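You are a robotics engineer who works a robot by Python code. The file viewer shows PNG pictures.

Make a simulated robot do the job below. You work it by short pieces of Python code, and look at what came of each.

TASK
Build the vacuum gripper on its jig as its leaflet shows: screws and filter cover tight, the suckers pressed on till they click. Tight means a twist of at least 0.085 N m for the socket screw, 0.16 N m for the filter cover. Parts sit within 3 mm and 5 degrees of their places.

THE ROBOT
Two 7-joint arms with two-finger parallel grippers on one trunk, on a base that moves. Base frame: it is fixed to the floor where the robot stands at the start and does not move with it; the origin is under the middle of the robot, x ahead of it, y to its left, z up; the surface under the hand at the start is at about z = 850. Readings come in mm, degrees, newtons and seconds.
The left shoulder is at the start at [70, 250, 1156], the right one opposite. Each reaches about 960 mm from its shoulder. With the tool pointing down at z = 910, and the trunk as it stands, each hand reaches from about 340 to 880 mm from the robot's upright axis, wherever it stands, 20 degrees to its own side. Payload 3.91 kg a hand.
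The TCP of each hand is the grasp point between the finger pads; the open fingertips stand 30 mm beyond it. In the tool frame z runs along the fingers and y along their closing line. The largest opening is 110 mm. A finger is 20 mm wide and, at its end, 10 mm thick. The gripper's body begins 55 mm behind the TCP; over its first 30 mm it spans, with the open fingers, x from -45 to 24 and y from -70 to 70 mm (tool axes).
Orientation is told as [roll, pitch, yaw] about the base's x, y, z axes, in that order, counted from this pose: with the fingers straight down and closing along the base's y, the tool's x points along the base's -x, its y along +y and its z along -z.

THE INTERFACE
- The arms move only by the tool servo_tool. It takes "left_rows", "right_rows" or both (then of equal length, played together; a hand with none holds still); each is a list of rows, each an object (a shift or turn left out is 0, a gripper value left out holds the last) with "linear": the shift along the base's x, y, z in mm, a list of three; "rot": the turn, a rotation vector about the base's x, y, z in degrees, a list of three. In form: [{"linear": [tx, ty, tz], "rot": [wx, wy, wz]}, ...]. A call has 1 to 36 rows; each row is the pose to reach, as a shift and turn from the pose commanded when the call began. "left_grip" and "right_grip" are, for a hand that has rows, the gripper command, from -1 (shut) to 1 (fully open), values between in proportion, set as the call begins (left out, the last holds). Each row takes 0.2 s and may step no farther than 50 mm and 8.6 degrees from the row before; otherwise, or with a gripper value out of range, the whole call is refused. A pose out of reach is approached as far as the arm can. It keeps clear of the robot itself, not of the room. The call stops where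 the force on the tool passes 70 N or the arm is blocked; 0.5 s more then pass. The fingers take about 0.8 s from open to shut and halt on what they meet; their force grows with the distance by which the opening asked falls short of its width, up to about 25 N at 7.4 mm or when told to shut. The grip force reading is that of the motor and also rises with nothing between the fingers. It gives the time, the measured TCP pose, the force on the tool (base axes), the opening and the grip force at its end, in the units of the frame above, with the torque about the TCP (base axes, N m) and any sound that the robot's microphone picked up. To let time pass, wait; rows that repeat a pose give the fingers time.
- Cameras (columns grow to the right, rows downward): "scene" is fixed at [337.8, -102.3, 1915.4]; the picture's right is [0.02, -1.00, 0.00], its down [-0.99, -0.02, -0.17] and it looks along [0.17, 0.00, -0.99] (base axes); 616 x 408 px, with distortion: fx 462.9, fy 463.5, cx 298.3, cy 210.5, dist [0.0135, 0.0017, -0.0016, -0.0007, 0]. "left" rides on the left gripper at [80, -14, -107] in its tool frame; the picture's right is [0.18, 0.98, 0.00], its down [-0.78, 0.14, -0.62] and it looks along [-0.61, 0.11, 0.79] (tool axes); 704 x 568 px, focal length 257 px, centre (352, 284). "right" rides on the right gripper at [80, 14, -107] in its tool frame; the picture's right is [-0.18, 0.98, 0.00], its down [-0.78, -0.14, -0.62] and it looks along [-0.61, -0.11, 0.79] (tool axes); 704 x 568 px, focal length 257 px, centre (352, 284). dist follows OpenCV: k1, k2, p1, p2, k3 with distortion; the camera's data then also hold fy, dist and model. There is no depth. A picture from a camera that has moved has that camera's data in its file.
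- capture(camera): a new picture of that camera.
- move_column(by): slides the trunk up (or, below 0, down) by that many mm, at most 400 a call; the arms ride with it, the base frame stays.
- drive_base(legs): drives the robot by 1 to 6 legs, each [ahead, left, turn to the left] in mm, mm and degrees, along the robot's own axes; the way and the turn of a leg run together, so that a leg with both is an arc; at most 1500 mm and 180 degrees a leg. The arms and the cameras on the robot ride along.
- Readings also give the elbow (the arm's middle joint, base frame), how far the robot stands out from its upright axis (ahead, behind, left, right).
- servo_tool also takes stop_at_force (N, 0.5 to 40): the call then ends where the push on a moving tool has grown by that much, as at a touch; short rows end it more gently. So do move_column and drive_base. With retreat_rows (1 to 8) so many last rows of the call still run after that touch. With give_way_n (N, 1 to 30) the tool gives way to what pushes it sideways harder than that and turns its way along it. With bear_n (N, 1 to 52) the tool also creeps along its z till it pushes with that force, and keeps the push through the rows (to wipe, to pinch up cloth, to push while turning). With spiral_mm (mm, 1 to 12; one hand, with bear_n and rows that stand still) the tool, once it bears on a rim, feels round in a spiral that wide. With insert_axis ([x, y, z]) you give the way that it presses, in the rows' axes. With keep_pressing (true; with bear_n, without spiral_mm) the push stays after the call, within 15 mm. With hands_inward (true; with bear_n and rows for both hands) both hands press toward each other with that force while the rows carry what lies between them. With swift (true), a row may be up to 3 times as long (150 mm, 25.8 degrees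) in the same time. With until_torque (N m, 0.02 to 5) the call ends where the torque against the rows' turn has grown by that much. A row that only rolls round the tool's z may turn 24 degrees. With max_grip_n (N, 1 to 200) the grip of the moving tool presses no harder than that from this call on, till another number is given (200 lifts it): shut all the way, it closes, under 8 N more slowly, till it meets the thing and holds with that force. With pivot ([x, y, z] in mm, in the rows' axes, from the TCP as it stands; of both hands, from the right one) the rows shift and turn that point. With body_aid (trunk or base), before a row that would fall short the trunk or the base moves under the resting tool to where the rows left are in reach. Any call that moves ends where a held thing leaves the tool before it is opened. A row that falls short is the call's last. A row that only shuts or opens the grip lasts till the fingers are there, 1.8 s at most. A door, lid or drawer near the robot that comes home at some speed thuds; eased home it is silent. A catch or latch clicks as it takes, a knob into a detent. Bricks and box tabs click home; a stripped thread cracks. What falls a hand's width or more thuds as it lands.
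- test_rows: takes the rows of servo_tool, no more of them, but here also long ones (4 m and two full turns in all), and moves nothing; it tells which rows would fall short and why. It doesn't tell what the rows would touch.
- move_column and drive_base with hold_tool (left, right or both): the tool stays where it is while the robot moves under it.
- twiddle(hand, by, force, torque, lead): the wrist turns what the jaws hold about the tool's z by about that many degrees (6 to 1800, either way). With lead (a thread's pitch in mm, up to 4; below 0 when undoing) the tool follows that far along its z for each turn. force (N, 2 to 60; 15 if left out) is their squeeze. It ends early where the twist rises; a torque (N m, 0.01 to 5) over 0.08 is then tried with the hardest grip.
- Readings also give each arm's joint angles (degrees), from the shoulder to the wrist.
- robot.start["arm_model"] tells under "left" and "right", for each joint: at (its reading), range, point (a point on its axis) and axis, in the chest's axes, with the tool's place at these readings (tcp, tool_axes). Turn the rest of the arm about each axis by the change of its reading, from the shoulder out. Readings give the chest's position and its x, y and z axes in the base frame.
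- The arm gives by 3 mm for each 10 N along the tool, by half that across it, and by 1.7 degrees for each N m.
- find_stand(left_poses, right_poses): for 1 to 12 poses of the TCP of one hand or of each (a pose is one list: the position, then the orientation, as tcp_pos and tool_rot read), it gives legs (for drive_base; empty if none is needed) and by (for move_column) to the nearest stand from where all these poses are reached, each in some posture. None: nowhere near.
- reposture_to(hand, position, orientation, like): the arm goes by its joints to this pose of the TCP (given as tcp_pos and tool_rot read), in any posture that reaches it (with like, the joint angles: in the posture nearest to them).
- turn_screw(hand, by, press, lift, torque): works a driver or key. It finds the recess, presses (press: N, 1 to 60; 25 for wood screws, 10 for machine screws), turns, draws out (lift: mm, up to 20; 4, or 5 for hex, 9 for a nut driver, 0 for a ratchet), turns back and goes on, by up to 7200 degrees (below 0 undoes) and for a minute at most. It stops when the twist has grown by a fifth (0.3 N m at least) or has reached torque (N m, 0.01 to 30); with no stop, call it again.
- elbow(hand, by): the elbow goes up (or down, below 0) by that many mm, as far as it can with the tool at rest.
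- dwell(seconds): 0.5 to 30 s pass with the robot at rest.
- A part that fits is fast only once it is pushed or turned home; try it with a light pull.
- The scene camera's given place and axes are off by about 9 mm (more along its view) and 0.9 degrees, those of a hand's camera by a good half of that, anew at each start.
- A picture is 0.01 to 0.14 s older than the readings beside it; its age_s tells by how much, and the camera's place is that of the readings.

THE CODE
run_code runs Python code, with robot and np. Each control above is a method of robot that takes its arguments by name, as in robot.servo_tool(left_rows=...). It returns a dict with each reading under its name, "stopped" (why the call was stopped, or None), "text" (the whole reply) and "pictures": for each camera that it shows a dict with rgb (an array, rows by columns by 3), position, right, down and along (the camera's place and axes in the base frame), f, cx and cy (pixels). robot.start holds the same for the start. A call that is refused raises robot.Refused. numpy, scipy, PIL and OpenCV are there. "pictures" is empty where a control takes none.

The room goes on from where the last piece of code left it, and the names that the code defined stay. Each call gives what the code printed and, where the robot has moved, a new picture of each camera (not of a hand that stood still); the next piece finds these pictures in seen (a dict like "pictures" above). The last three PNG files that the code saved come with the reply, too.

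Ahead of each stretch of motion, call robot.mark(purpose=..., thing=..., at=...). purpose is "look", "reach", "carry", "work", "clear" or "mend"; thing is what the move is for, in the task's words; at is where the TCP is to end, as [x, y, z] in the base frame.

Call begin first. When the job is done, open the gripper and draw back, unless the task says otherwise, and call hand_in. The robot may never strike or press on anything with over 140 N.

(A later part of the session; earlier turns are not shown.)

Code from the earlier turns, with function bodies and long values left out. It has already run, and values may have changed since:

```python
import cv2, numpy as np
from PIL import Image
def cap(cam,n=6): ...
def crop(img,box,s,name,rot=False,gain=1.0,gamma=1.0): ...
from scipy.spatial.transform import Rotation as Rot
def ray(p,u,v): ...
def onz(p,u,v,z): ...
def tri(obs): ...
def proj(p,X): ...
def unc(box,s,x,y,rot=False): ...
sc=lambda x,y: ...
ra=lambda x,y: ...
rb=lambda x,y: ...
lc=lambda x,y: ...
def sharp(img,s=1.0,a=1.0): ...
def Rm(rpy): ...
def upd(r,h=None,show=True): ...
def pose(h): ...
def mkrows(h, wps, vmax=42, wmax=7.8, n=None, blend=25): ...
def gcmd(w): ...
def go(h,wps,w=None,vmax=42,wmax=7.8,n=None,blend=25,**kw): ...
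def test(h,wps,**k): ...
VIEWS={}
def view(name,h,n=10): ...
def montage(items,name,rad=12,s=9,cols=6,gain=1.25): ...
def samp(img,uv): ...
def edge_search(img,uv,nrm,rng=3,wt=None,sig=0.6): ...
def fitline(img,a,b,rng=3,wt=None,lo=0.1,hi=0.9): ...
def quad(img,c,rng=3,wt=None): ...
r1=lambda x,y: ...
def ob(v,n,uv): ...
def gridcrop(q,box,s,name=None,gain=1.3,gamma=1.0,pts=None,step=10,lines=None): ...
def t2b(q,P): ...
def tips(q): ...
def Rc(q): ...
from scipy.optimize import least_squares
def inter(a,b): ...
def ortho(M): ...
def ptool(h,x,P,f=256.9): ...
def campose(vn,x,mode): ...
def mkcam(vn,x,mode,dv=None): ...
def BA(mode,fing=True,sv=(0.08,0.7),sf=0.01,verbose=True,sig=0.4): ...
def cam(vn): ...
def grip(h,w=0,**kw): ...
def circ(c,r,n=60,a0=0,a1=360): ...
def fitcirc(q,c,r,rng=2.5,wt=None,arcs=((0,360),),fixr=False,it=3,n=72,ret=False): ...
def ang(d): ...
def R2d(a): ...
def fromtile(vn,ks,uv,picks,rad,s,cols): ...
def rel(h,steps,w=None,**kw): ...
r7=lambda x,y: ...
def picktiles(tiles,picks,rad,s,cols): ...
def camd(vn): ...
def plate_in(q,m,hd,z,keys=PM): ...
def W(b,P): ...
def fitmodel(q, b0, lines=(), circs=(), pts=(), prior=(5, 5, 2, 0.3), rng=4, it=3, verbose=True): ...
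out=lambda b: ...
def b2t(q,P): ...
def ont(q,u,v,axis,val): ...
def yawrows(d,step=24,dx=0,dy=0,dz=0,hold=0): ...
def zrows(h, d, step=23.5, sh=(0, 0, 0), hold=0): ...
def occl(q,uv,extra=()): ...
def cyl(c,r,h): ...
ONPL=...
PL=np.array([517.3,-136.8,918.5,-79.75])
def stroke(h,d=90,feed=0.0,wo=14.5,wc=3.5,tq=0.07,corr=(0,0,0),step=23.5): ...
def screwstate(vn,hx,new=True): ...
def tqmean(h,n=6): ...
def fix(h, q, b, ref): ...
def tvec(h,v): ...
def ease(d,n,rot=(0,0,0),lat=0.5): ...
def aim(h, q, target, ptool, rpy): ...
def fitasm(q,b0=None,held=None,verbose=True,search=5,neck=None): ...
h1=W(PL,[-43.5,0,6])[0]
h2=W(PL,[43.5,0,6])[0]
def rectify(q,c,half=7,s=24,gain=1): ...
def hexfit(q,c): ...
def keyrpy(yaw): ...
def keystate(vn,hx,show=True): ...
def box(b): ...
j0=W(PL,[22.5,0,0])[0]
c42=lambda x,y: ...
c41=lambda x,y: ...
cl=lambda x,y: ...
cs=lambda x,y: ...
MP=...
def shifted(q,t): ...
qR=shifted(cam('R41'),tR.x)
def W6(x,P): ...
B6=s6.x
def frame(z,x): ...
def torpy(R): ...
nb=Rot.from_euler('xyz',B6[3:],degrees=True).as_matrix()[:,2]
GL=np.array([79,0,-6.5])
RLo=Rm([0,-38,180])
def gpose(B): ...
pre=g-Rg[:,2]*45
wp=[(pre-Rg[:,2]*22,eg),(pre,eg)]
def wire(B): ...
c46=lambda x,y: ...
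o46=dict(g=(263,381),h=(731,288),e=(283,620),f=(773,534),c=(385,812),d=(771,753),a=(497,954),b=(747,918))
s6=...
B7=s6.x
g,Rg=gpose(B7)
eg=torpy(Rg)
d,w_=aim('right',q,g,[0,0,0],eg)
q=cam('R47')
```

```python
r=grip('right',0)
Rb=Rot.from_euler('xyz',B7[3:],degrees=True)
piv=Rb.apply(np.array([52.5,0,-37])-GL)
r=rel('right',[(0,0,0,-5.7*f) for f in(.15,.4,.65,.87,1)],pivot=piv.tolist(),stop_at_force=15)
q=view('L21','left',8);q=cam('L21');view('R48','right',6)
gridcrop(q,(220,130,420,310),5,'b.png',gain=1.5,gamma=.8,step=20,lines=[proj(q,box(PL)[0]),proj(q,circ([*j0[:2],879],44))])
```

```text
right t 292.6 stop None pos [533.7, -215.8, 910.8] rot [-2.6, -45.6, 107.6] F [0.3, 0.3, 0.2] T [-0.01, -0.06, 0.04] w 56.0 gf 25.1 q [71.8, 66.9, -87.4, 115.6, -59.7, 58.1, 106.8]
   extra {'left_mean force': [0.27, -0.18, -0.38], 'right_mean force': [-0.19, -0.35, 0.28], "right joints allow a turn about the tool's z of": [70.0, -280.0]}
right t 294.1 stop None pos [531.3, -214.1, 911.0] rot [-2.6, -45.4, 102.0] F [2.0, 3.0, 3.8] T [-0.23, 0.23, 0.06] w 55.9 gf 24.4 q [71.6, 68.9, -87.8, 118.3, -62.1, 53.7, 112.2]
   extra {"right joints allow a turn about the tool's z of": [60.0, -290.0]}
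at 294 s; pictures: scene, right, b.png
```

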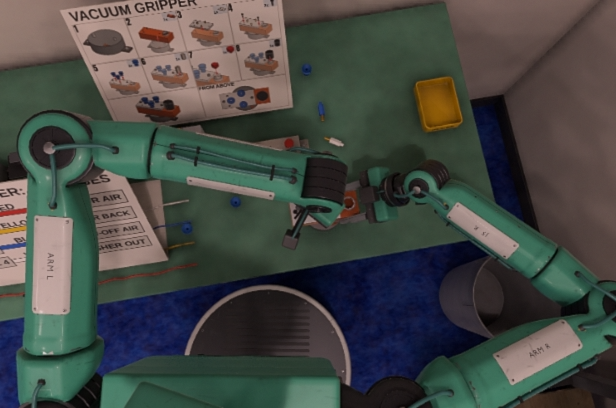

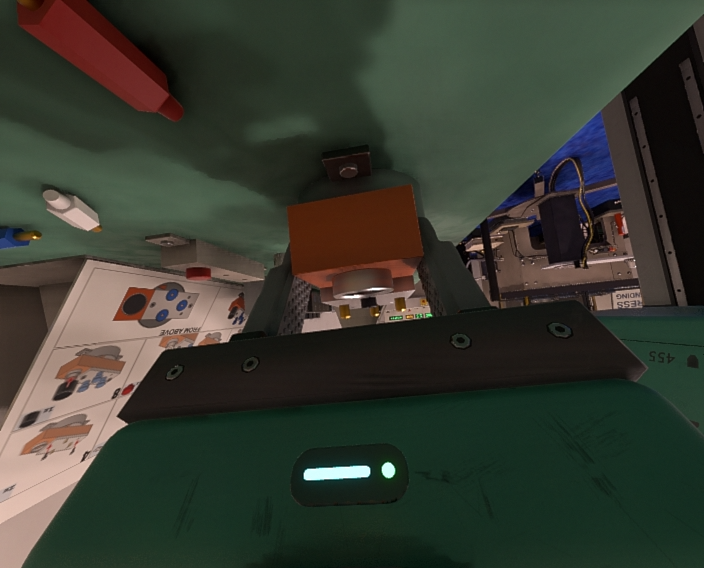

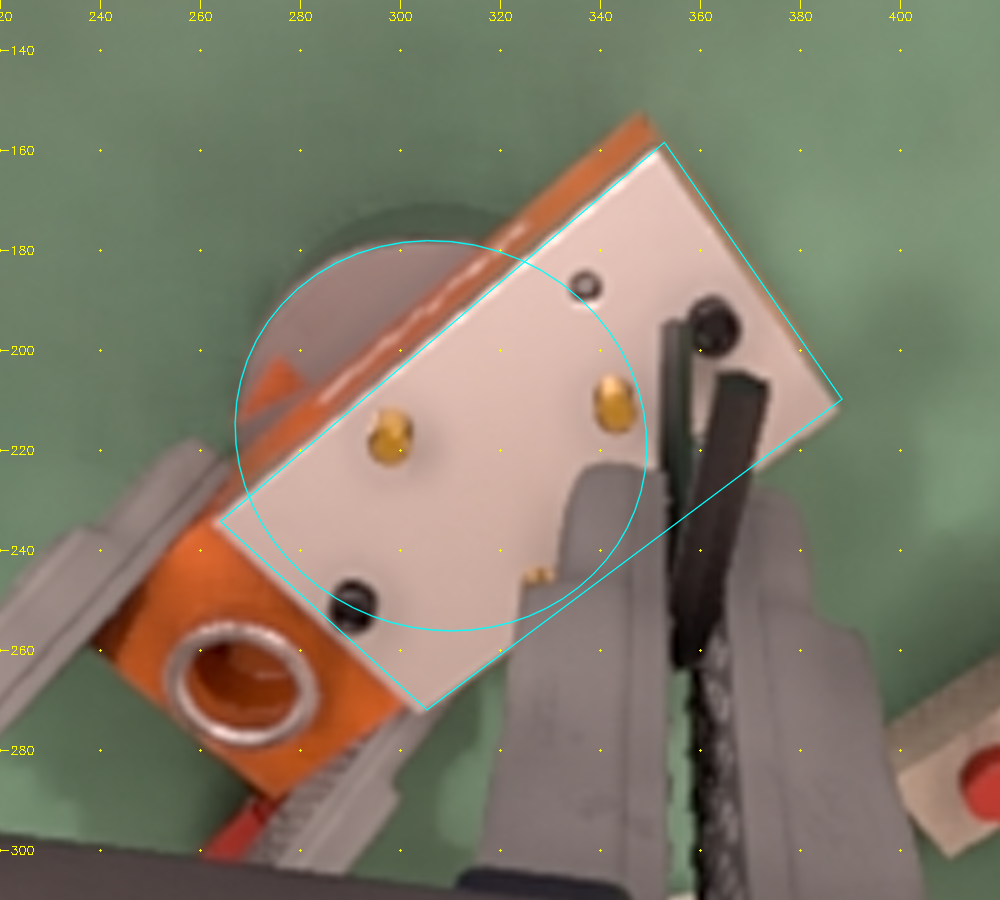

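```python
qr=cam('R48')
gridcrop(qr,(260,130,460,330),5,'a.png',gain=1.6,gamma=.8,step=20,lines=[proj(qr,w_) for w_ in wire(np.r_[PL[:3],0,0,PL[3]])])
b=fitasm(q,held=(4,0,100))
c21=lambda x,y:(220+x/5,130+y/5)
o21=dict(a=(842,406),b=(656,148),d=(212,521))
MP['s1']=(-43.5,0,6);MP['s2']=(43.5,0,6);MP['nk']=(76,0,0);o21.update(s1=(713,331),s2=(353,611),nk=(241,683))
s6=least_squares(lambda x:np.concatenate([proj(q,W6(x,MP[k]))[0]-c21(*v) for k,v in o21.items()]),np.r_[PL[:3],0,0,PL[3]]);print(s6.x,s6.fun)
```

```text
asm [ 517.23 -137.9   920.02  -80.23] sd [0.1  0.1  0.32 0.07] {'b+': (0.29, 22), 'bf': (1.12, 7), 'm-': (0.52, 66), 'pd2': (0.13, 16), 't+': (-0.62, 14), 't-': (-0.5, 61), 'te': (-0.26, 27), 'tf': (-0.14, 20)}
[ 516.27 -138.11  921.7    -0.64    3.86  -79.24] [-0.33  0.2  -0.13 -0.18  0.04  0.18  0.47 -0.05 -0.29 -0.02  0.22 -0.11]
at 294 s; pictures: a.png
```

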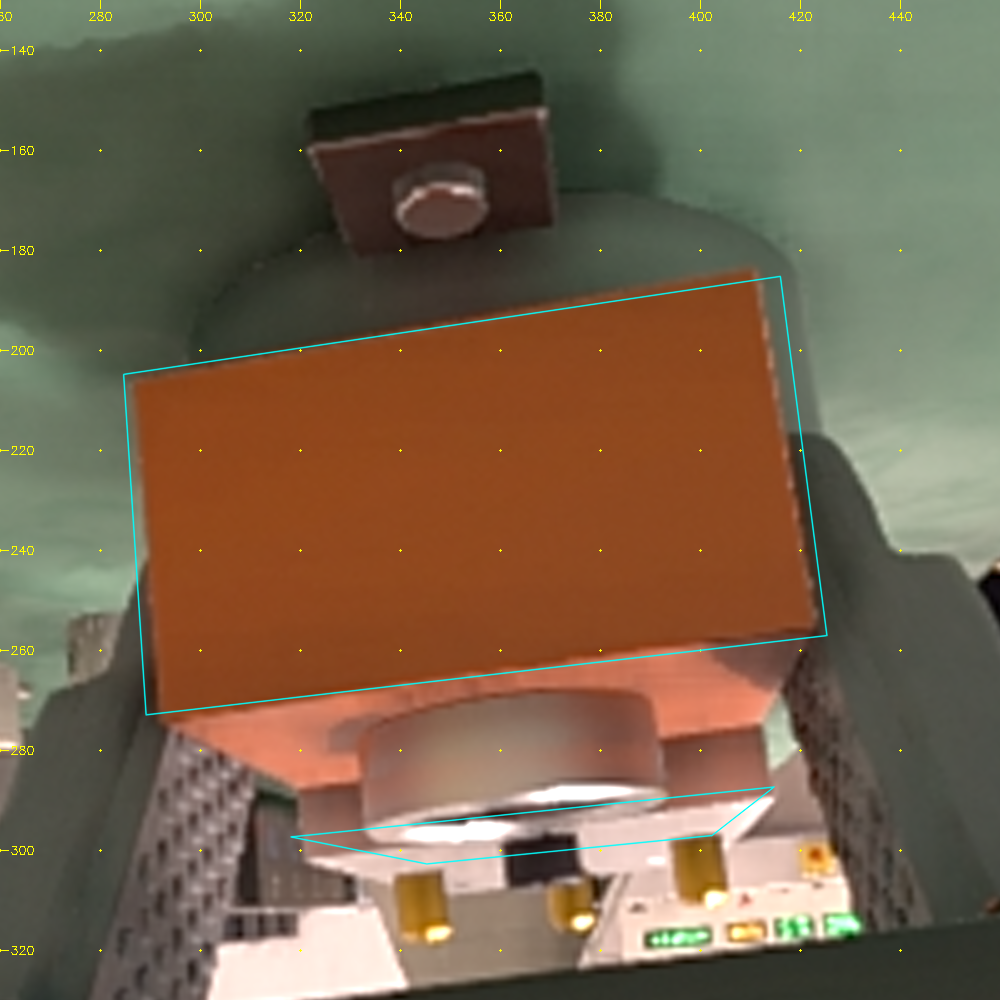

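```python
p,e=pose('right');w_=Rot.from_matrix(Rm([0,-40.6,100.25])@Rm(e).T).as_rotvec(degrees=True);print(w_)
piv=np.r_[R2d(-79.75)@[66-79,0],-32.5]
r=rel('right',[(0.2*f,0.4*f,-0.3*f,*(w_*f)) for f in(.2,.45,.7,.9,1)],pivot=piv.tolist(),stop_at_force=15)
q=view('L22','left',8);q=cam('L22');view('R49','right',6);qr=cam('R49')
b=fitasm(q,held=(4,0,100))
gridcrop(q,(220,130,420,310),5,'b.png',gain=1.5,gamma=.8,step=20,lines=[proj(q,box(b)[0]),proj(q,circ(W(b,[22.5,0,-39.5])[0],44))])
gridcrop(qr,(260,130,460,330),5,'a.png',gain=1.6,gamma=.8,step=20,lines=[proj(qr,w_) for w_ in wire(np.r_[PL[:3],0,0,PL[3]])])
```

```text
[-5.08  0.94  0.02]
right t 295.5 stop None pos [530.6, -212.1, 911.8] rot [-0.1, -41.5, 99.9] F [-0.2, -1.0, 2.4] T [0.26, 0.03, -0.04] w 56.0 gf 25.5 q [73.7, 67.5, -88.7, 118.9, -66.3, 56.1, 118.3]
   extra {"right joints allow a turn about the tool's z of": [50.0, -290.0]}
asm [ 518.12 -136.63  917.73  -79.91] sd [0.08 0.07 0.25 0.06] {'b+': (0.33, 22), 'bf': (0.56, 17), 'm-': (0.55, 66), 'pd2': (-0.22, 16), 't+': (0.01, 15), 't-': (-0.25, 60), 'te': (-0.06, 30), 'tf': (-0.38, 23)}
at 296 s; pictures: scene, right, b.png, a.png
```

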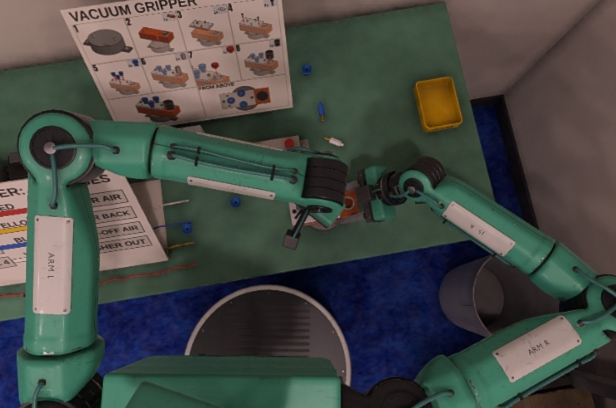

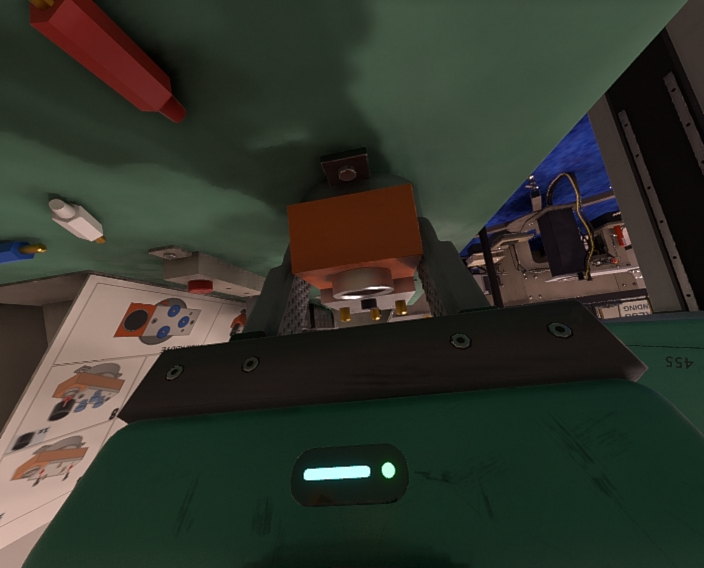

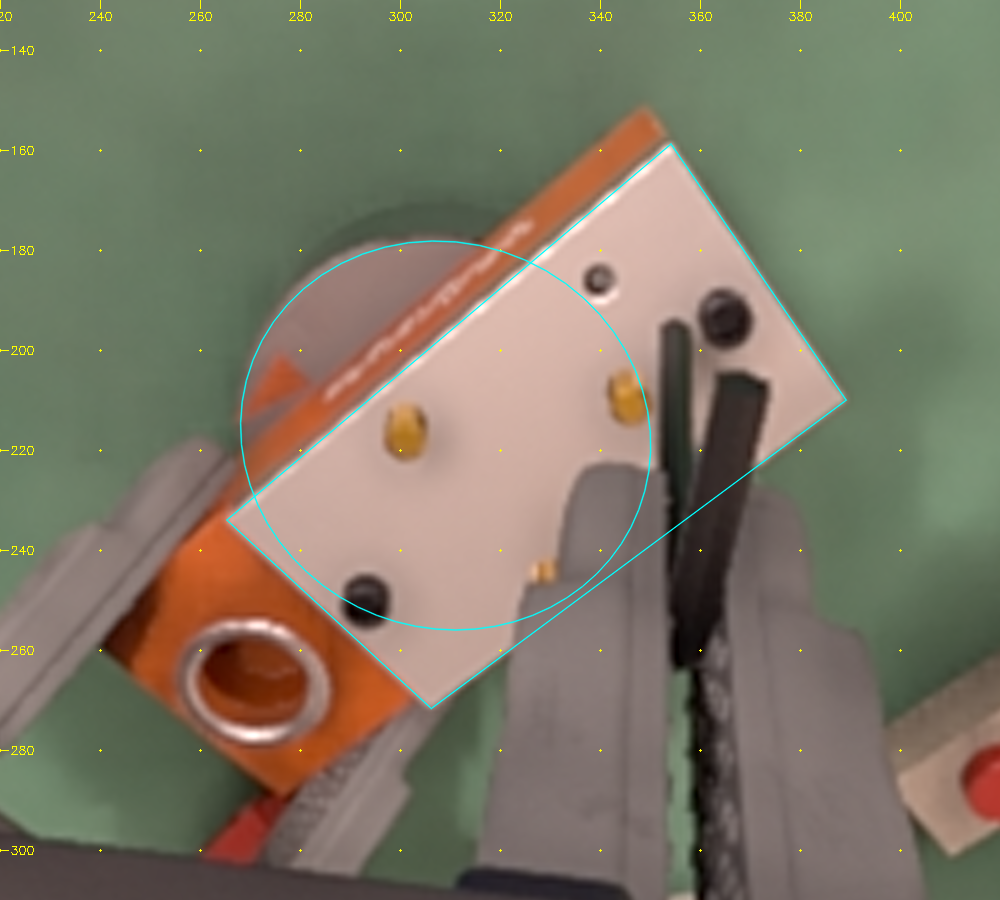

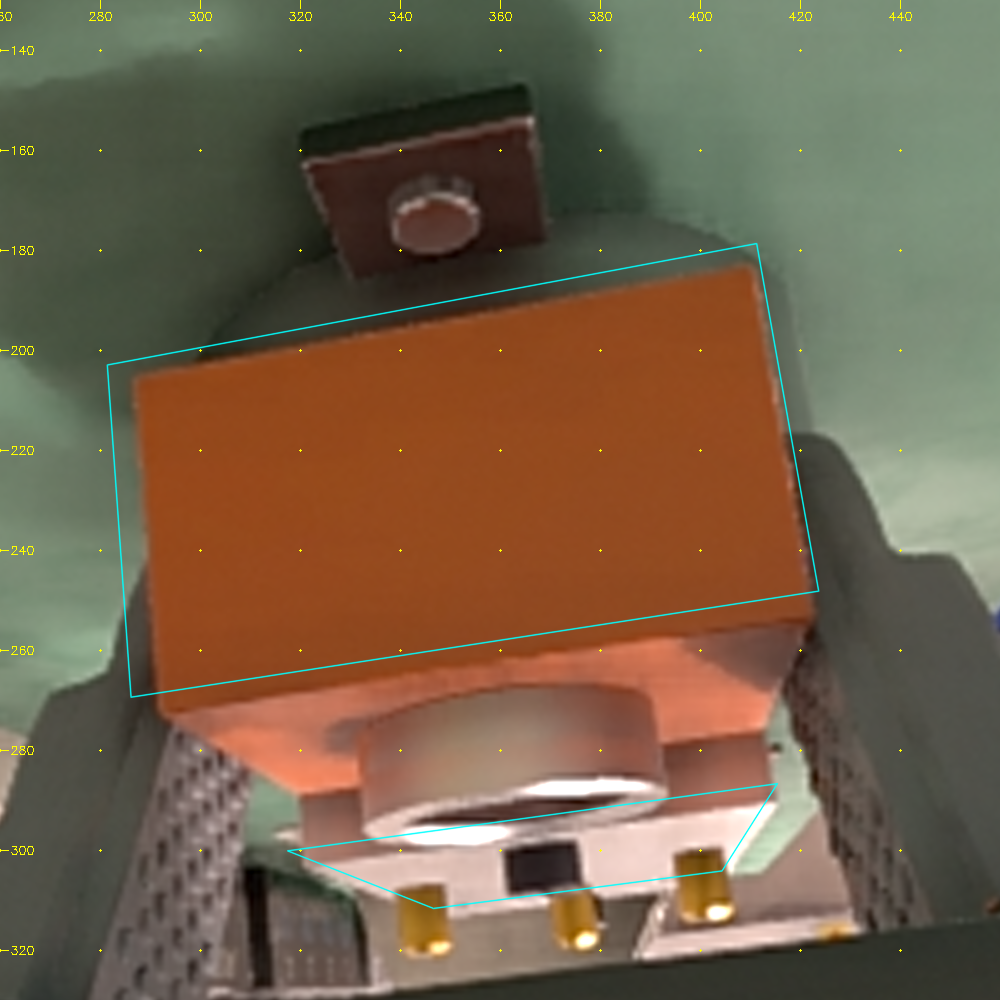

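```python
KT=ont(q,355.0,196.9,2,100.5);print(KT);KA=np.array([KT[0]-0.2,0.4,85.]);KA/=np.linalg.norm(KA)
fix('left',q,W(b,[0,0,0])[0],PL);p,e=pose('left');ek=keyrpy(-29);tg=h2+[0,0,5]-Rm(ek)@KT
robot.mark(purpose='carry',thing='hex key',at=tg.round(1).tolist())
wp=[(tg+[0,6,12],ek),(tg,ek)];test('left',wp+[(tg-[0,0,9],ek),(tg-[0,0,9],keyrpy(-130))])
r=go('left',wp,vmax=18,blend=8);print(r['left_elbow'])
ONPL['rf1']=((72,34,-30),14,60);ONPL['rf2']=((72,-34,-30),14,60)
q,b,s=keystate('L23',43.5)
qr=view('R50','right',8);gridcrop(qr,(335,280,405,330),14,'a.png',gain=1.6,gamma=.7)
```

```text
[  0.7    0.38 100.5 ]
true tcp [ 499.98 -116.27 1042.57]
every row is in reach
left t 297.2 stop None pos [526.3, -177.7, 1027.7] rot [-0.4, -0.4, -28.9] F [0.1, -0.1, -1.3] T [-0.02, -0.03, -0.04] w 4.5 gf 24.7 q [104.7, -5.3, -96.4, 90.7, 104.3, -81.8, 65.4]
   extra {"left joints allow a turn about the tool's z of": [230.0, -110.0]}
[533.1, 197.2, 1265.7]
L23 head top in tool [  1.35  -0.01 104.15] plate [ 517.68 -135.23  917.55  -79.77]
at 297 s; pictures: scene, left, b.png, a.png
```

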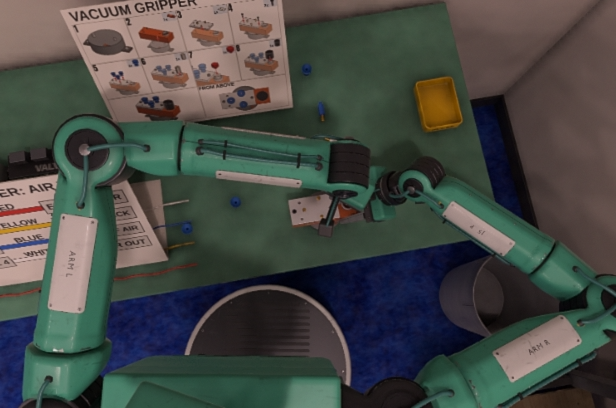

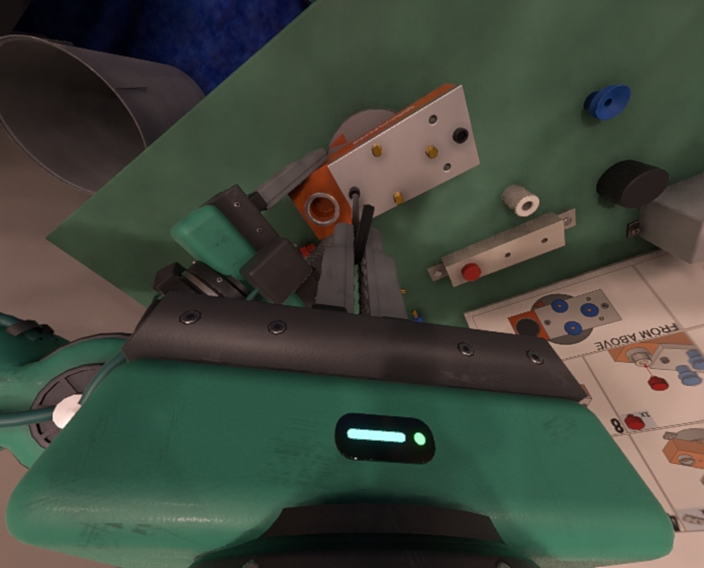

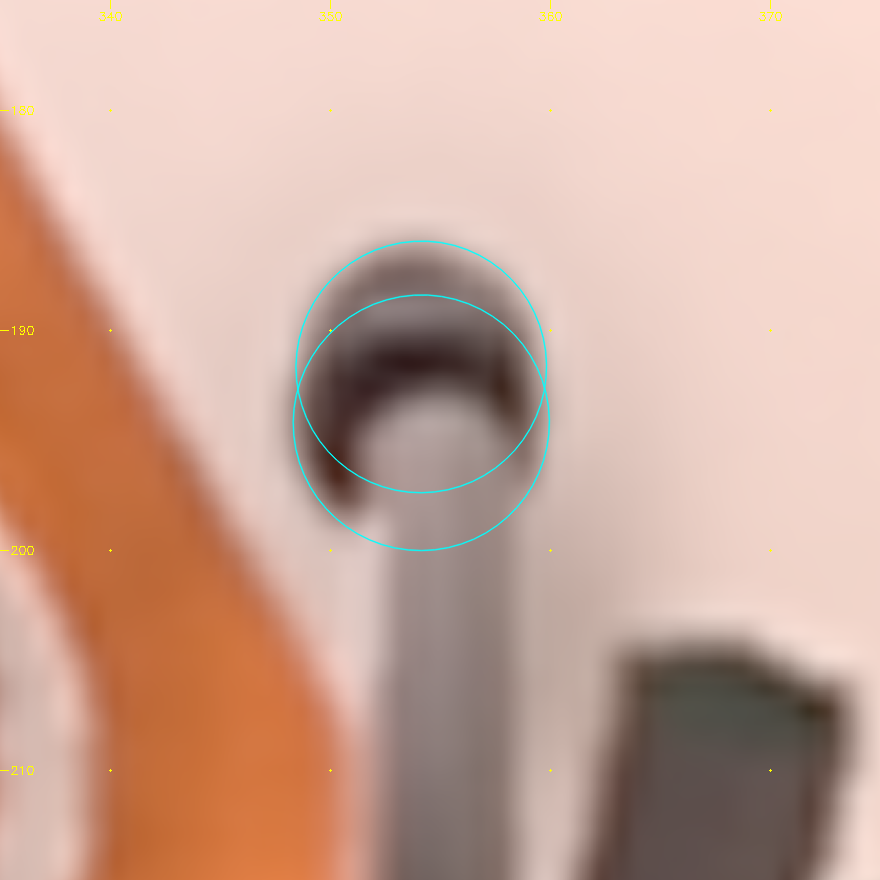

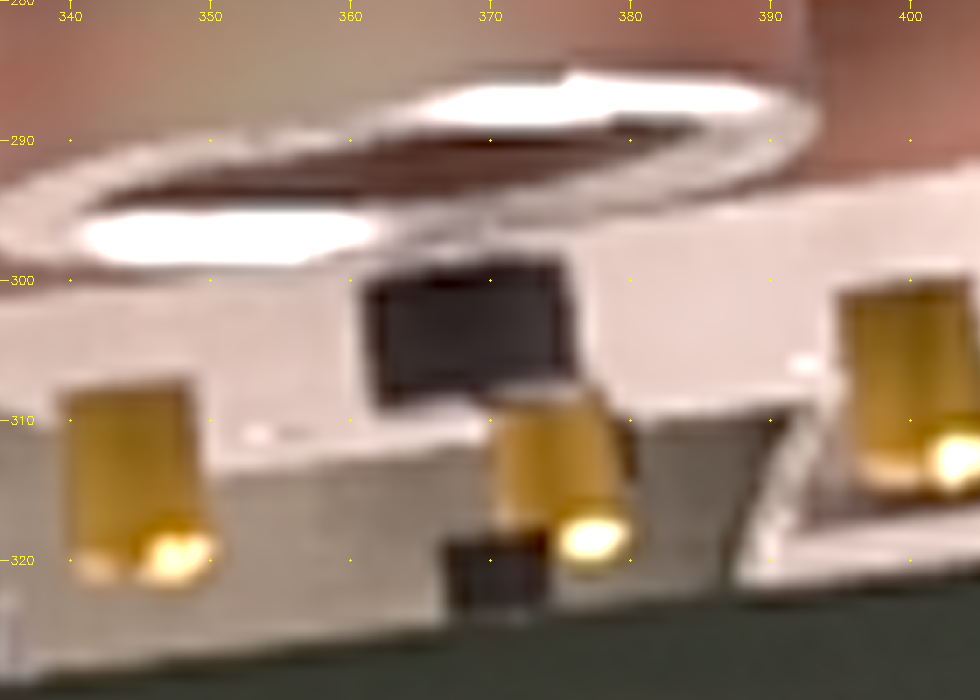

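```python
robot.mark(purpose='work',thing='second socket screw',at=[h2[0],h2[1],1018])
KT=np.array([1.6,0.15,97.6]);d=tvec('left',[-0.3,-0.25,0])
r=rel('left',[(d[0],d[1],-z) for z in(1.5,3.3,5,6.2,7.3,8.4,9.5,10.6)],stop_at_force=3)
q,b,s=keystate('L24',43.5,False)
piv=tvec('left',KT).tolist();sh=tvec('left',[0.6*(s[0]-KT[0]),0.6*(s[1]-KT[1]),0]);print(sh)
if np.linalg.norm(sh)<0.9:
    r=rel('left',[(sh[0],sh[1],0,-2.3*i) for i in range(0,36)],bear_n=4,until_torque=0.06,pivot=piv);print(r['left_elbow'])
    q,b,s=keystate('L25',43.5)
qr=view('R51','right',8);gridcrop(qr,(335,280,405,330),14,'a.png',gain=1.6,gamma=.7)
```

```text
left t 299.0 stop None pos [526.7, -178.8, 1018.0] rot [-0.4, -0.4, -28.9] F [-0.8, -0.3, -0.6] T [0.01, -0.01, 0.01] w 4.5 gf 24.8 q [103.9, -5.5, -96.9, 90.8, 103.5, -81.2, 65.5]
   extra {"left joints allow a turn about the tool's z of": [230.0, -110.0]}
L24 head top in tool [ 1.52  0.32 95.27] plate [ 518.01 -135.89  916.73  -79.71]
[ 0.09  0.06 -0.  ]
left t 305.6 stop stopped in row 29 (left hand): the torque grew by the amount asked; the commanded pose is now the measured one pos [526.2, -180.7, 1018.9] rot [-0.7, -0.1, -91.2] F [-0.3, 0.6, 0.2] T [0.0, 0.01, 0.04] w 4.5 gf 25.2 q [98.9, -5.5, -92.2, 89.9, 99.5, -86.7, 3.7]
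   extra {"left joints allow a turn about the tool's z of": [170.0, -180.0], 'stopped in row 29 (left hand)': 'the torque grew by the amount asked; the commanded pose is now the measured one'}
[539.0, 191.7, 1227.1]
L25 head top in tool [ 1.33 -0.72 94.7 ] plate [ 516.7  -136.68  918.21  -79.87]
at 306 s; pictures: scene, left, b.png, a.png
```

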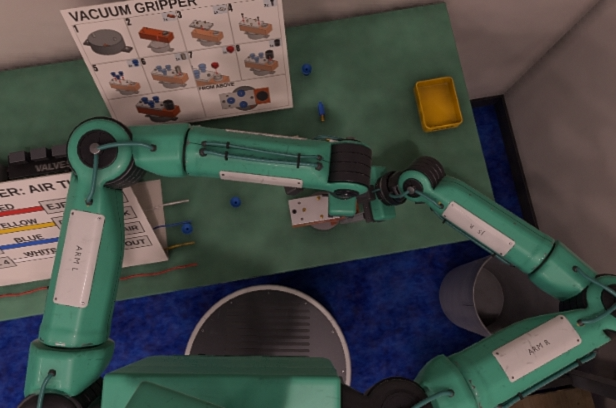

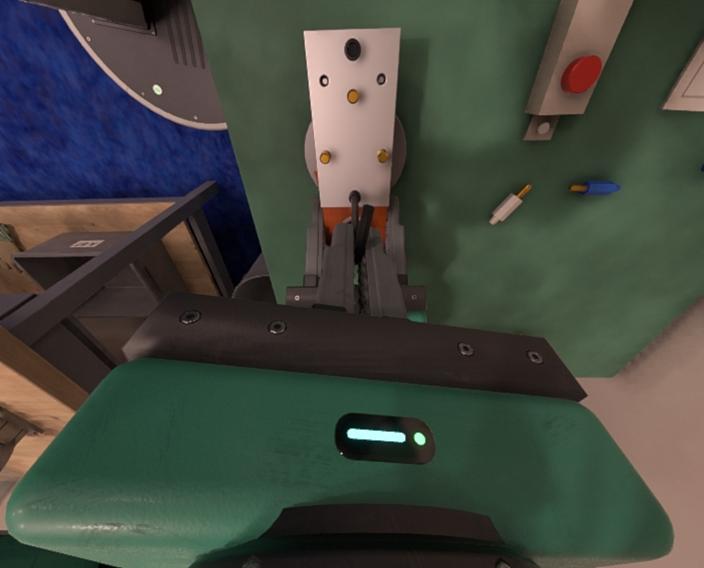

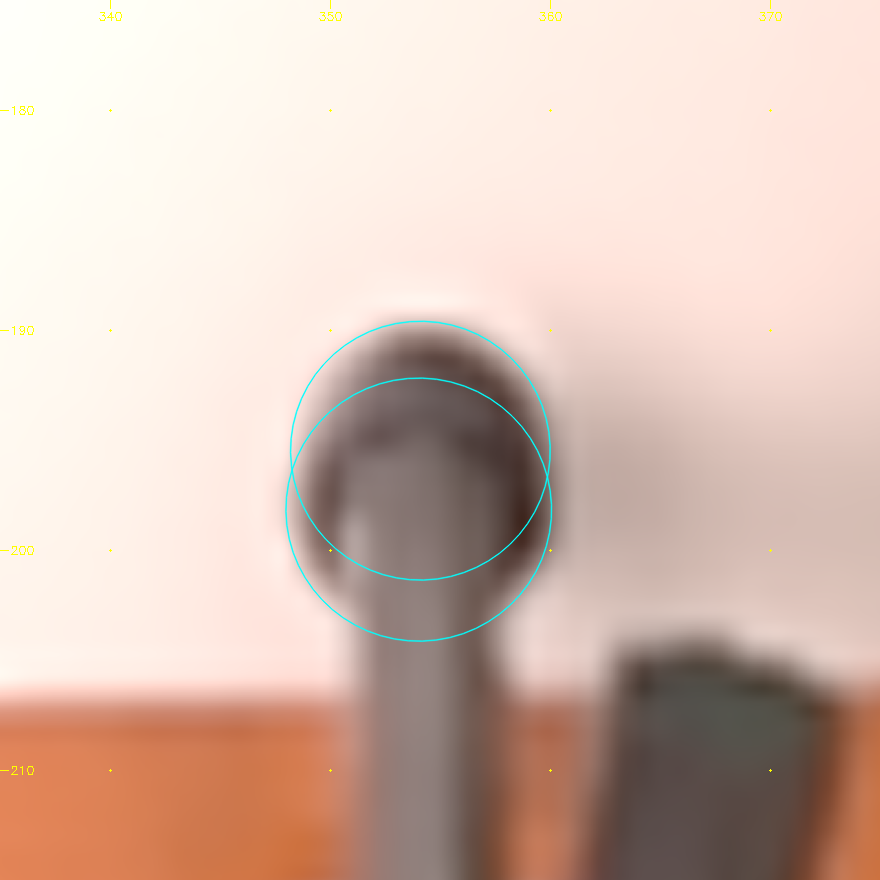

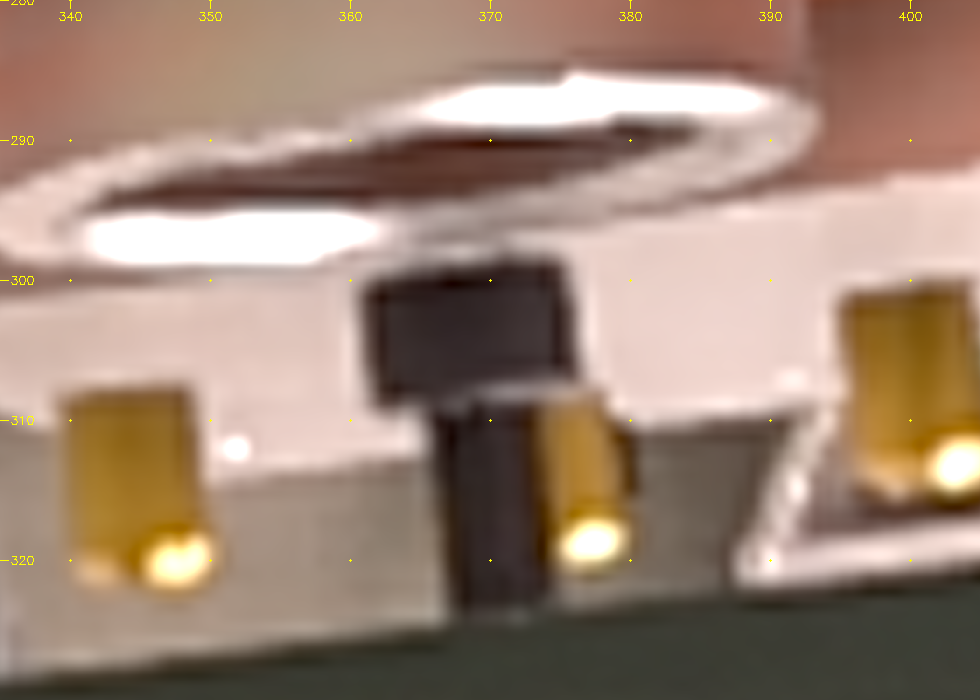

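```python
piv=tvec('left',s).tolist()
r=rel('left',[(0,0,-0.3,-0.5*i) for i in range(1,37)],until_torque=0.11,pivot=piv);print(r['text'][-160:])
q,b,s=keystate('L26',43.5,False)
Image.fromarray(np.hstack([gridcrop(cam(v),(340,185,385,270),9,gain=1.8,gamma=.6) for v in('L24','L25','L26')])).save('b.png')
```

```text
left t 313.2 stop stopped in row 21 (left hand): the torque grew by the amount asked; the commanded pose is now the measured one pos [526.2, -181.3, 1019.0] rot [-0.4, 0.1, -101.0] F [-0.1, 0.8, 0.3] T [-0.02, 0.08, 0.1] w 4.5 gf 25.1 q [98.4, -5.7, -91.7, 89.9, 98.7, -87.6, -5.7]
   extra {"left joints allow a turn about the tool's z of": [160.0, -180.0], 'stopped in row 21 (left hand)': 'the torque grew by the amount asked; the commanded pose is now the measured one'}
.0036], [0.0, 1.0, 0.002], [0.0036, -0.002, 1.0]]
stopped in row 21 (left hand): the torque grew by the amount asked; the commanded pose is now the measured one
L26 head top in tool [ 1.2  -0.99 94.81] plate [ 517.28 -136.8   918.2   -79.99]
at 313 s; pictures: scene, left, b.png
```

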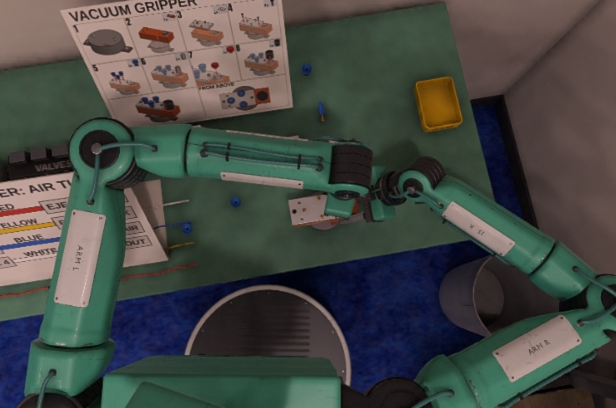

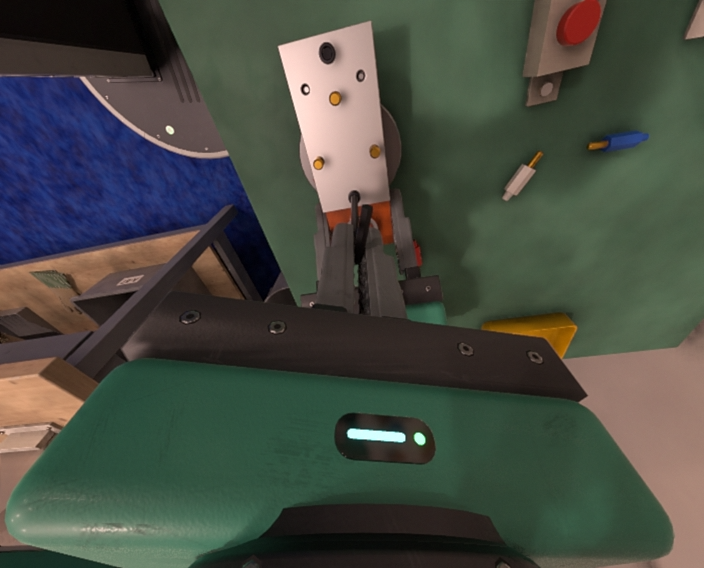

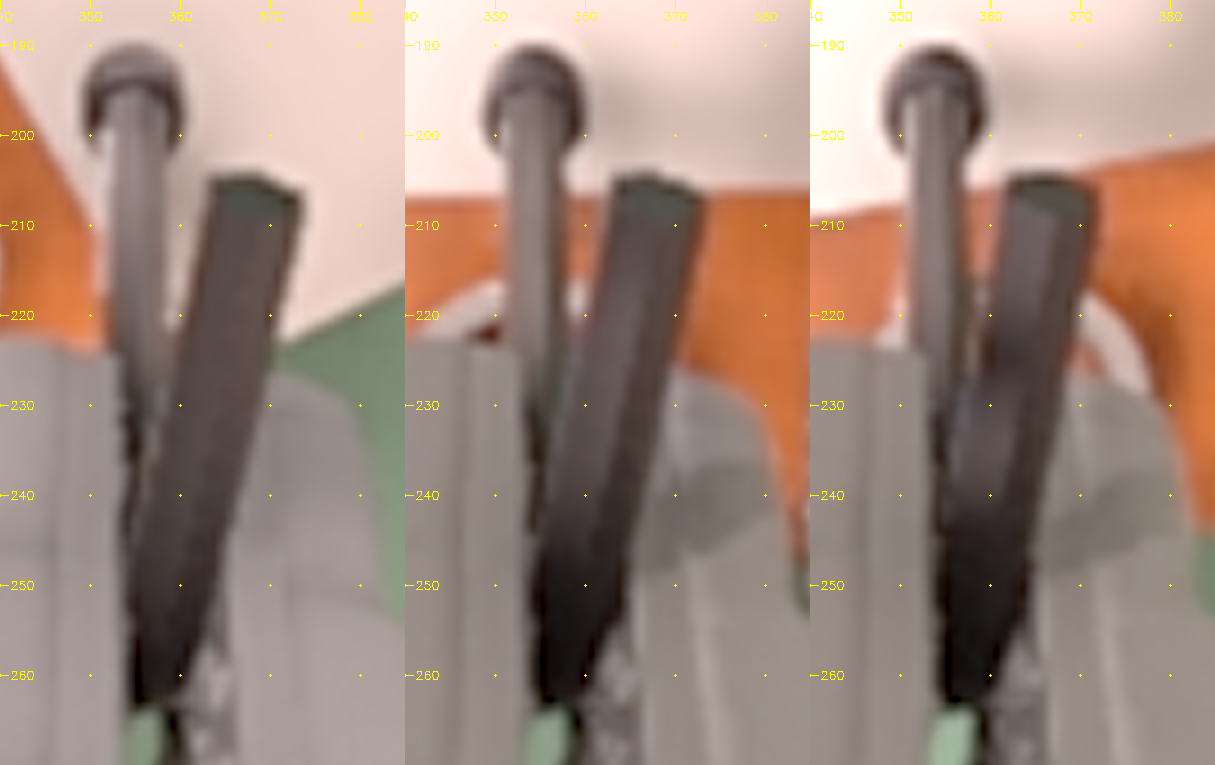

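```python
robot.mark(purpose='clear',thing='hex key',at=[h2[0],h2[1],1030])
r=rel('left',[(0,0,0,2.5),(0,0,0,5)],pivot=piv)
r=rel('left',[(0,0,z) for z in(1,2.3,3.8,5.5,7.5,10)],stop_at_force=2.2)
q,b,s=keystate('L27',43.5)
qr=view('R52','right',8);gridcrop(qr,(335,280,405,330),14,'a.png',gain=1.6,gamma=.7)
```

```text
left t 314.0 stop None pos [526.4, -181.5, 1019.9] rot [-0.9, 0.2, -95.8] F [-1.6, -0.4, 0.5] T [-0.04, 0.12, 0.05] w 4.5 gf 24.6 q [98.4, -5.7, -91.7, 89.5, 99.1, -87.7, -0.9]
   extra {"left joints allow a turn about the tool's z of": [170.0, -190.0]}
left t 315.5 stop None pos [525.8, -181.8, 1028.5] rot [-0.6, 0.2, -95.9] F [-0.2, -0.1, -0.2] T [0.01, -0.01, 0.04] w 4.5 gf 25.0 q [99.1, -5.7, -90.9, 89.6, 99.5, -88.4, -0.8]
   extra {"left joints allow a turn about the tool's z of": [170.0, -190.0]}
L27 head top in tool [  1.41  -0.7  104.47] plate [ 516.55 -137.03  918.05  -79.87]
at 316 s; pictures: scene, left, b.png, a.png
```

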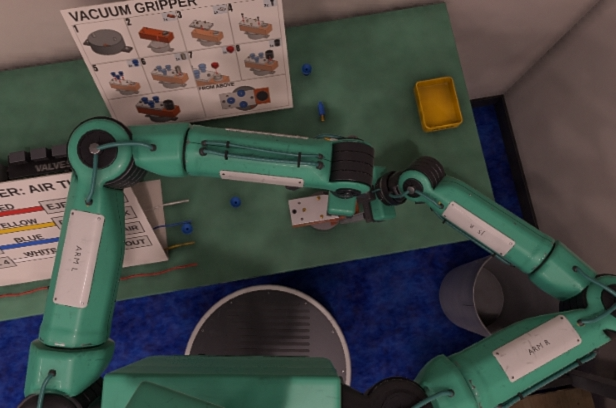

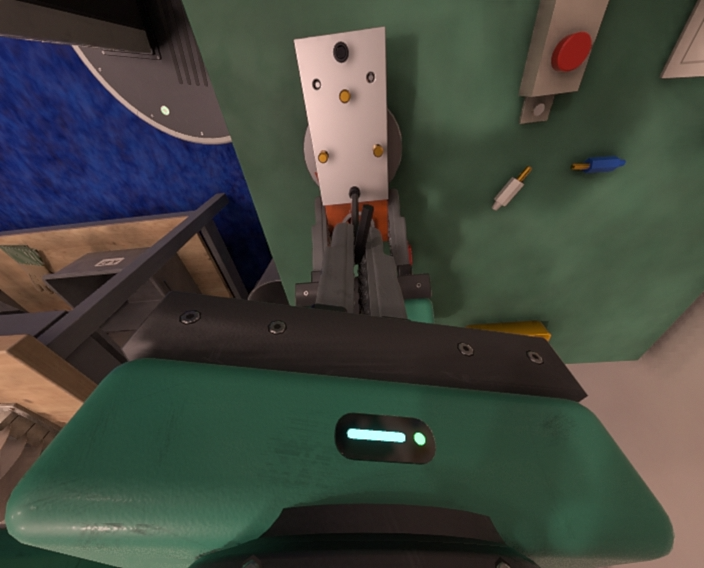

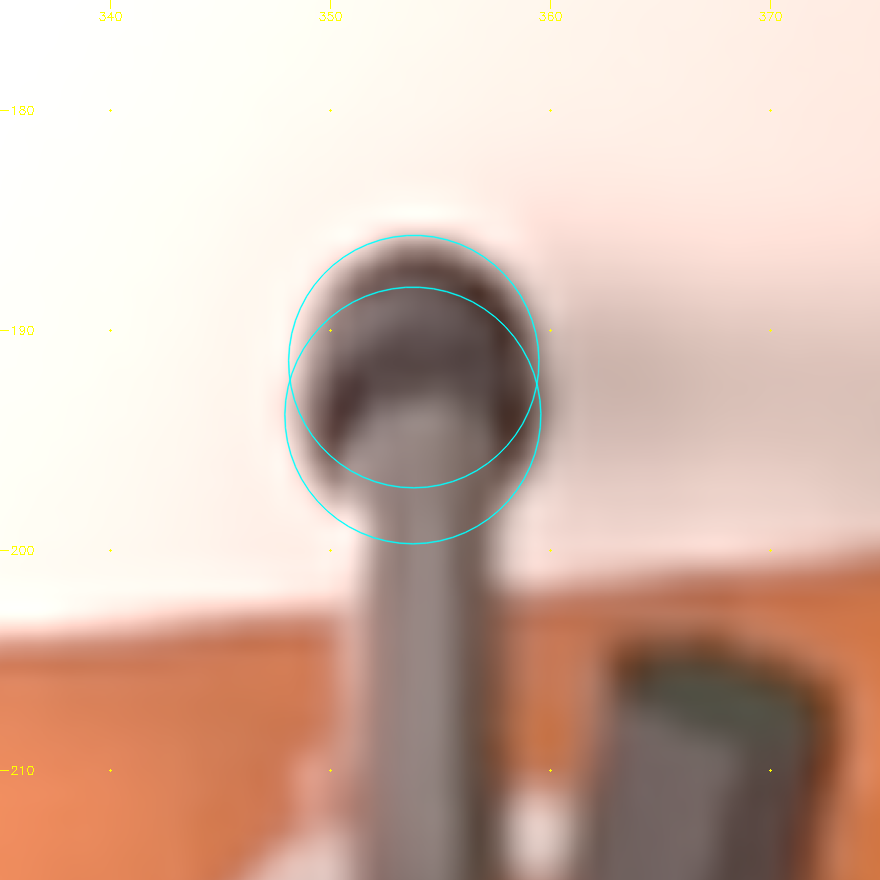

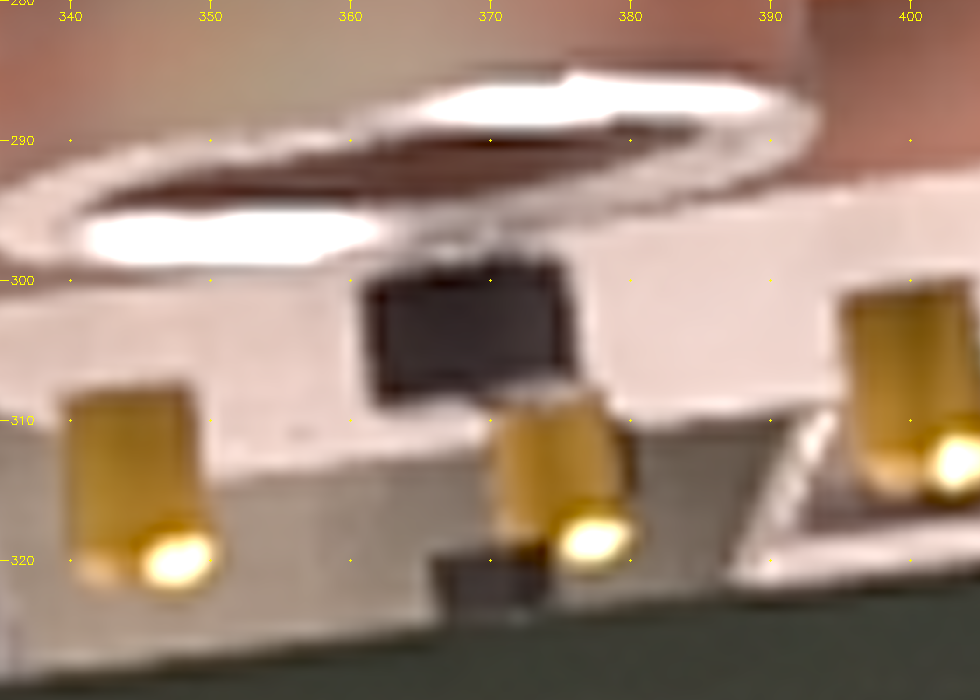

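```python
tl=[]
for vn in('R29','R31','L25','L26','L27'):
    qq=cam(vn);bb=fitasm(qq,verbose=False);c=W(bb,[-43.5,0,6])[0];aw=ang(c-qq['position'])
    c,rr,e=fitcirc(qq,c,4.7,2.5,wt=[1,1,1],arcs=((aw-100,aw+100),))
    t=rectify(qq,c,5.5,24);m=t[90:170,90:170].mean();t=np.ascontiguousarray(np.clip((t-0.4*m)/(1.3*m)*255,0,255).astype(np.uint8));cv2.putText(t,vn,(2,14),0,.5,(255,0,0),1);tl.append(t)
Image.fromarray(np.hstack(tl)).save('a.png')
KT=np.array([1.5,-0.6,97.6])
robot.mark(purpose='mend',thing='socket screw',at=[h1[0],h1[1],1019])
d,w_=aim('left',q,W(b,[-43.5,0,9])[0],KT,[-0.6,0.2,-93.5]);print(d,w_)
r=rel('left',[(d[0]*f,d[1]*f,z,*(w_*f)) for f,z in((.08,3),(.3,5),(.6,5),(.86,3),(1,0),(1,d[2]))]);print(r['left_elbow'])
q,b,s=keystate('L28',-43.5)
```

```text
[-15.39  85.66  -3.87] [-0.  -0.   2.4]
left t 317.1 stop None pos [510.3, -94.9, 1023.8] rot [-0.4, 0.0, -93.5] F [-0.9, 0.3, -0.3] T [0.06, -0.01, -0.02] w 4.5 gf 25.5 q [99.3, 6.6, -91.2, 104.9, 99.1, -87.3, 4.5]
   extra {"left joints allow a turn about the tool's z of": [170.0, -170.0]}
[538.4, 276.6, 1232.0]
L28 head top in tool [  1.64  -0.84 100.59] plate [ 516.44 -136.    917.22  -79.96]
at 317 s; pictures: scene, left, a.png, b.png
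```

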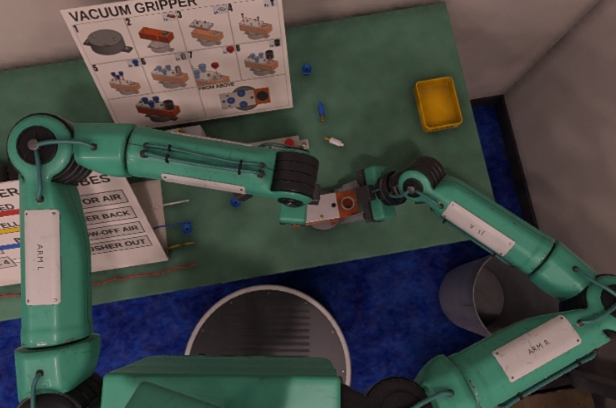

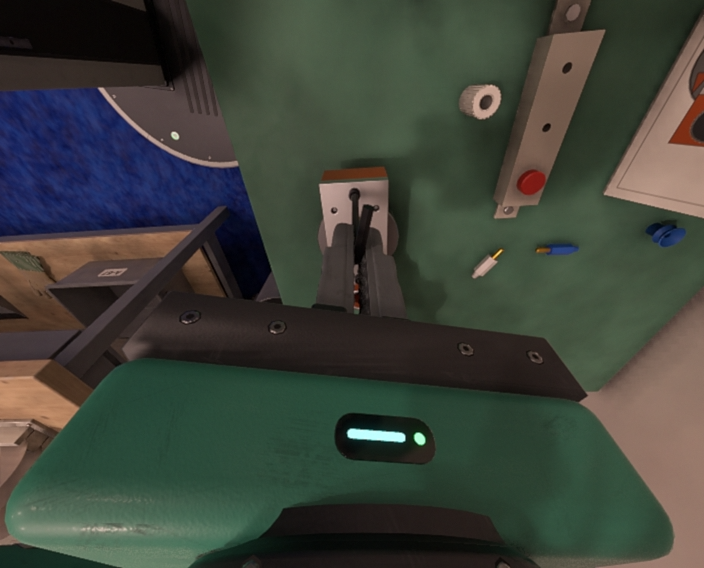

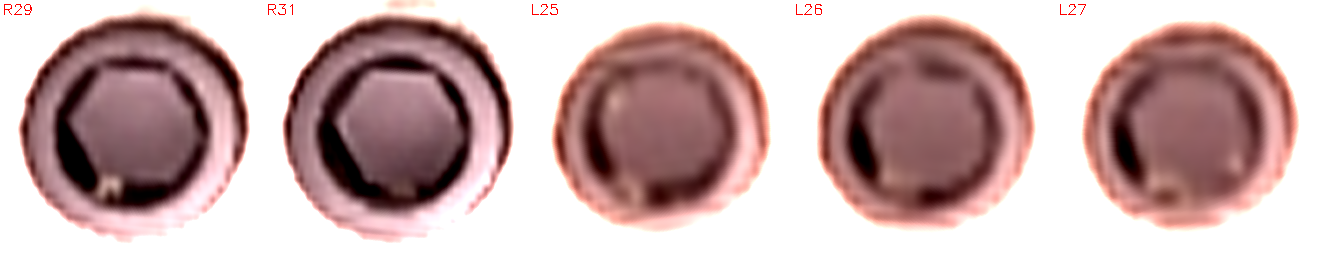

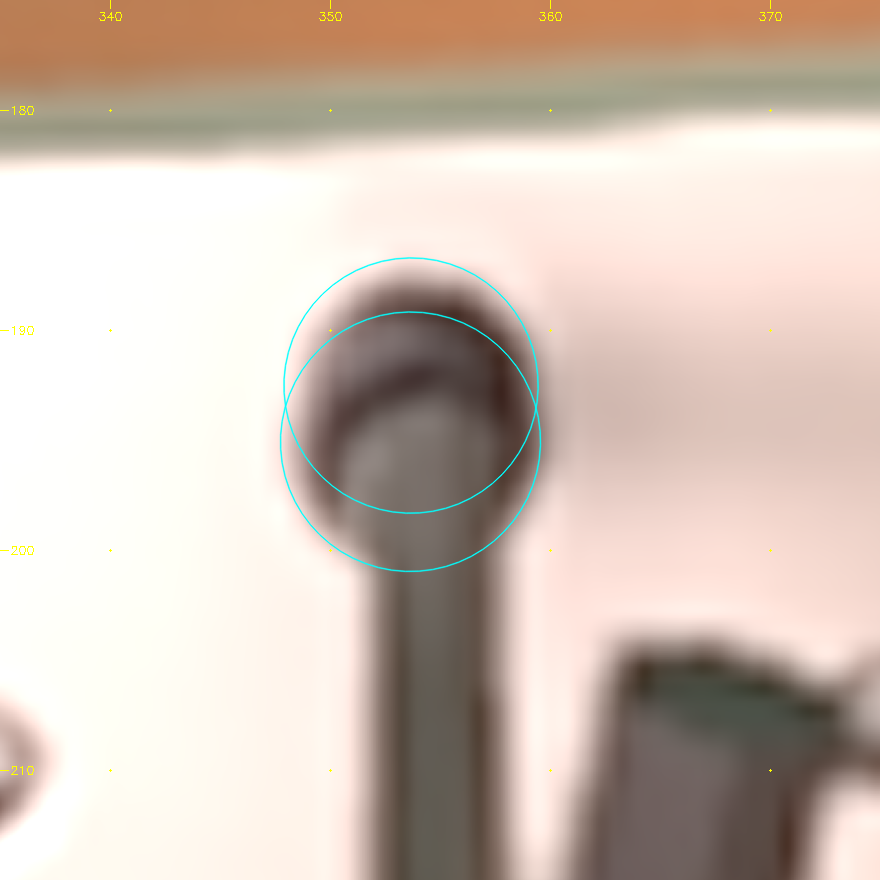

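```python
d=tvec('left',[-0.3,-0.1,0])
r=rel('left',[(d[0],d[1],-z) for z in(1.3,2.6,3.8,5,6,7)],stop_at_force=3)
q,b,s=keystate('L29',-43.5)
if s[2]<96.3:
    piv=tvec('left',KT).tolist()
    r=rel('left',[(0,0,-0.5,-a) for a in np.r_[2,4,4+0.6*np.arange(1,33)]],until_torque=0.125,pivot=piv)
    q,b,s=keystate('L30',-43.5)
```

```text
left t 318.6 stop stopped in row 5 (left hand): the force on the tool changed by as much as was asked; the commanded pose now lies on the row's line, as far along as the tool got pos [510.5, -96.0, 1022.1] rot [-0.4, 0.0, -93.5] F [1.1, 0.6, -0.2] T [0.01, 0.07, -0.01] w 4.5 gf 25.1 q [99.0, 6.5, -91.5, 105.0, 98.7, -87.1, 4.7]
   extra {"left joints allow a turn about the tool's z of": [170.0, -170.0], 'stopped in row 5 (left hand)': "the force on the tool changed by as much as was asked; the commanded pose now lies on the row's line, as far along as the tool got"}
L29 head top in tool [ 1.78 -0.26 96.64] plate [ 517.27 -137.    919.46  -79.95]
at 319 s; pictures: scene, left, b.png
```

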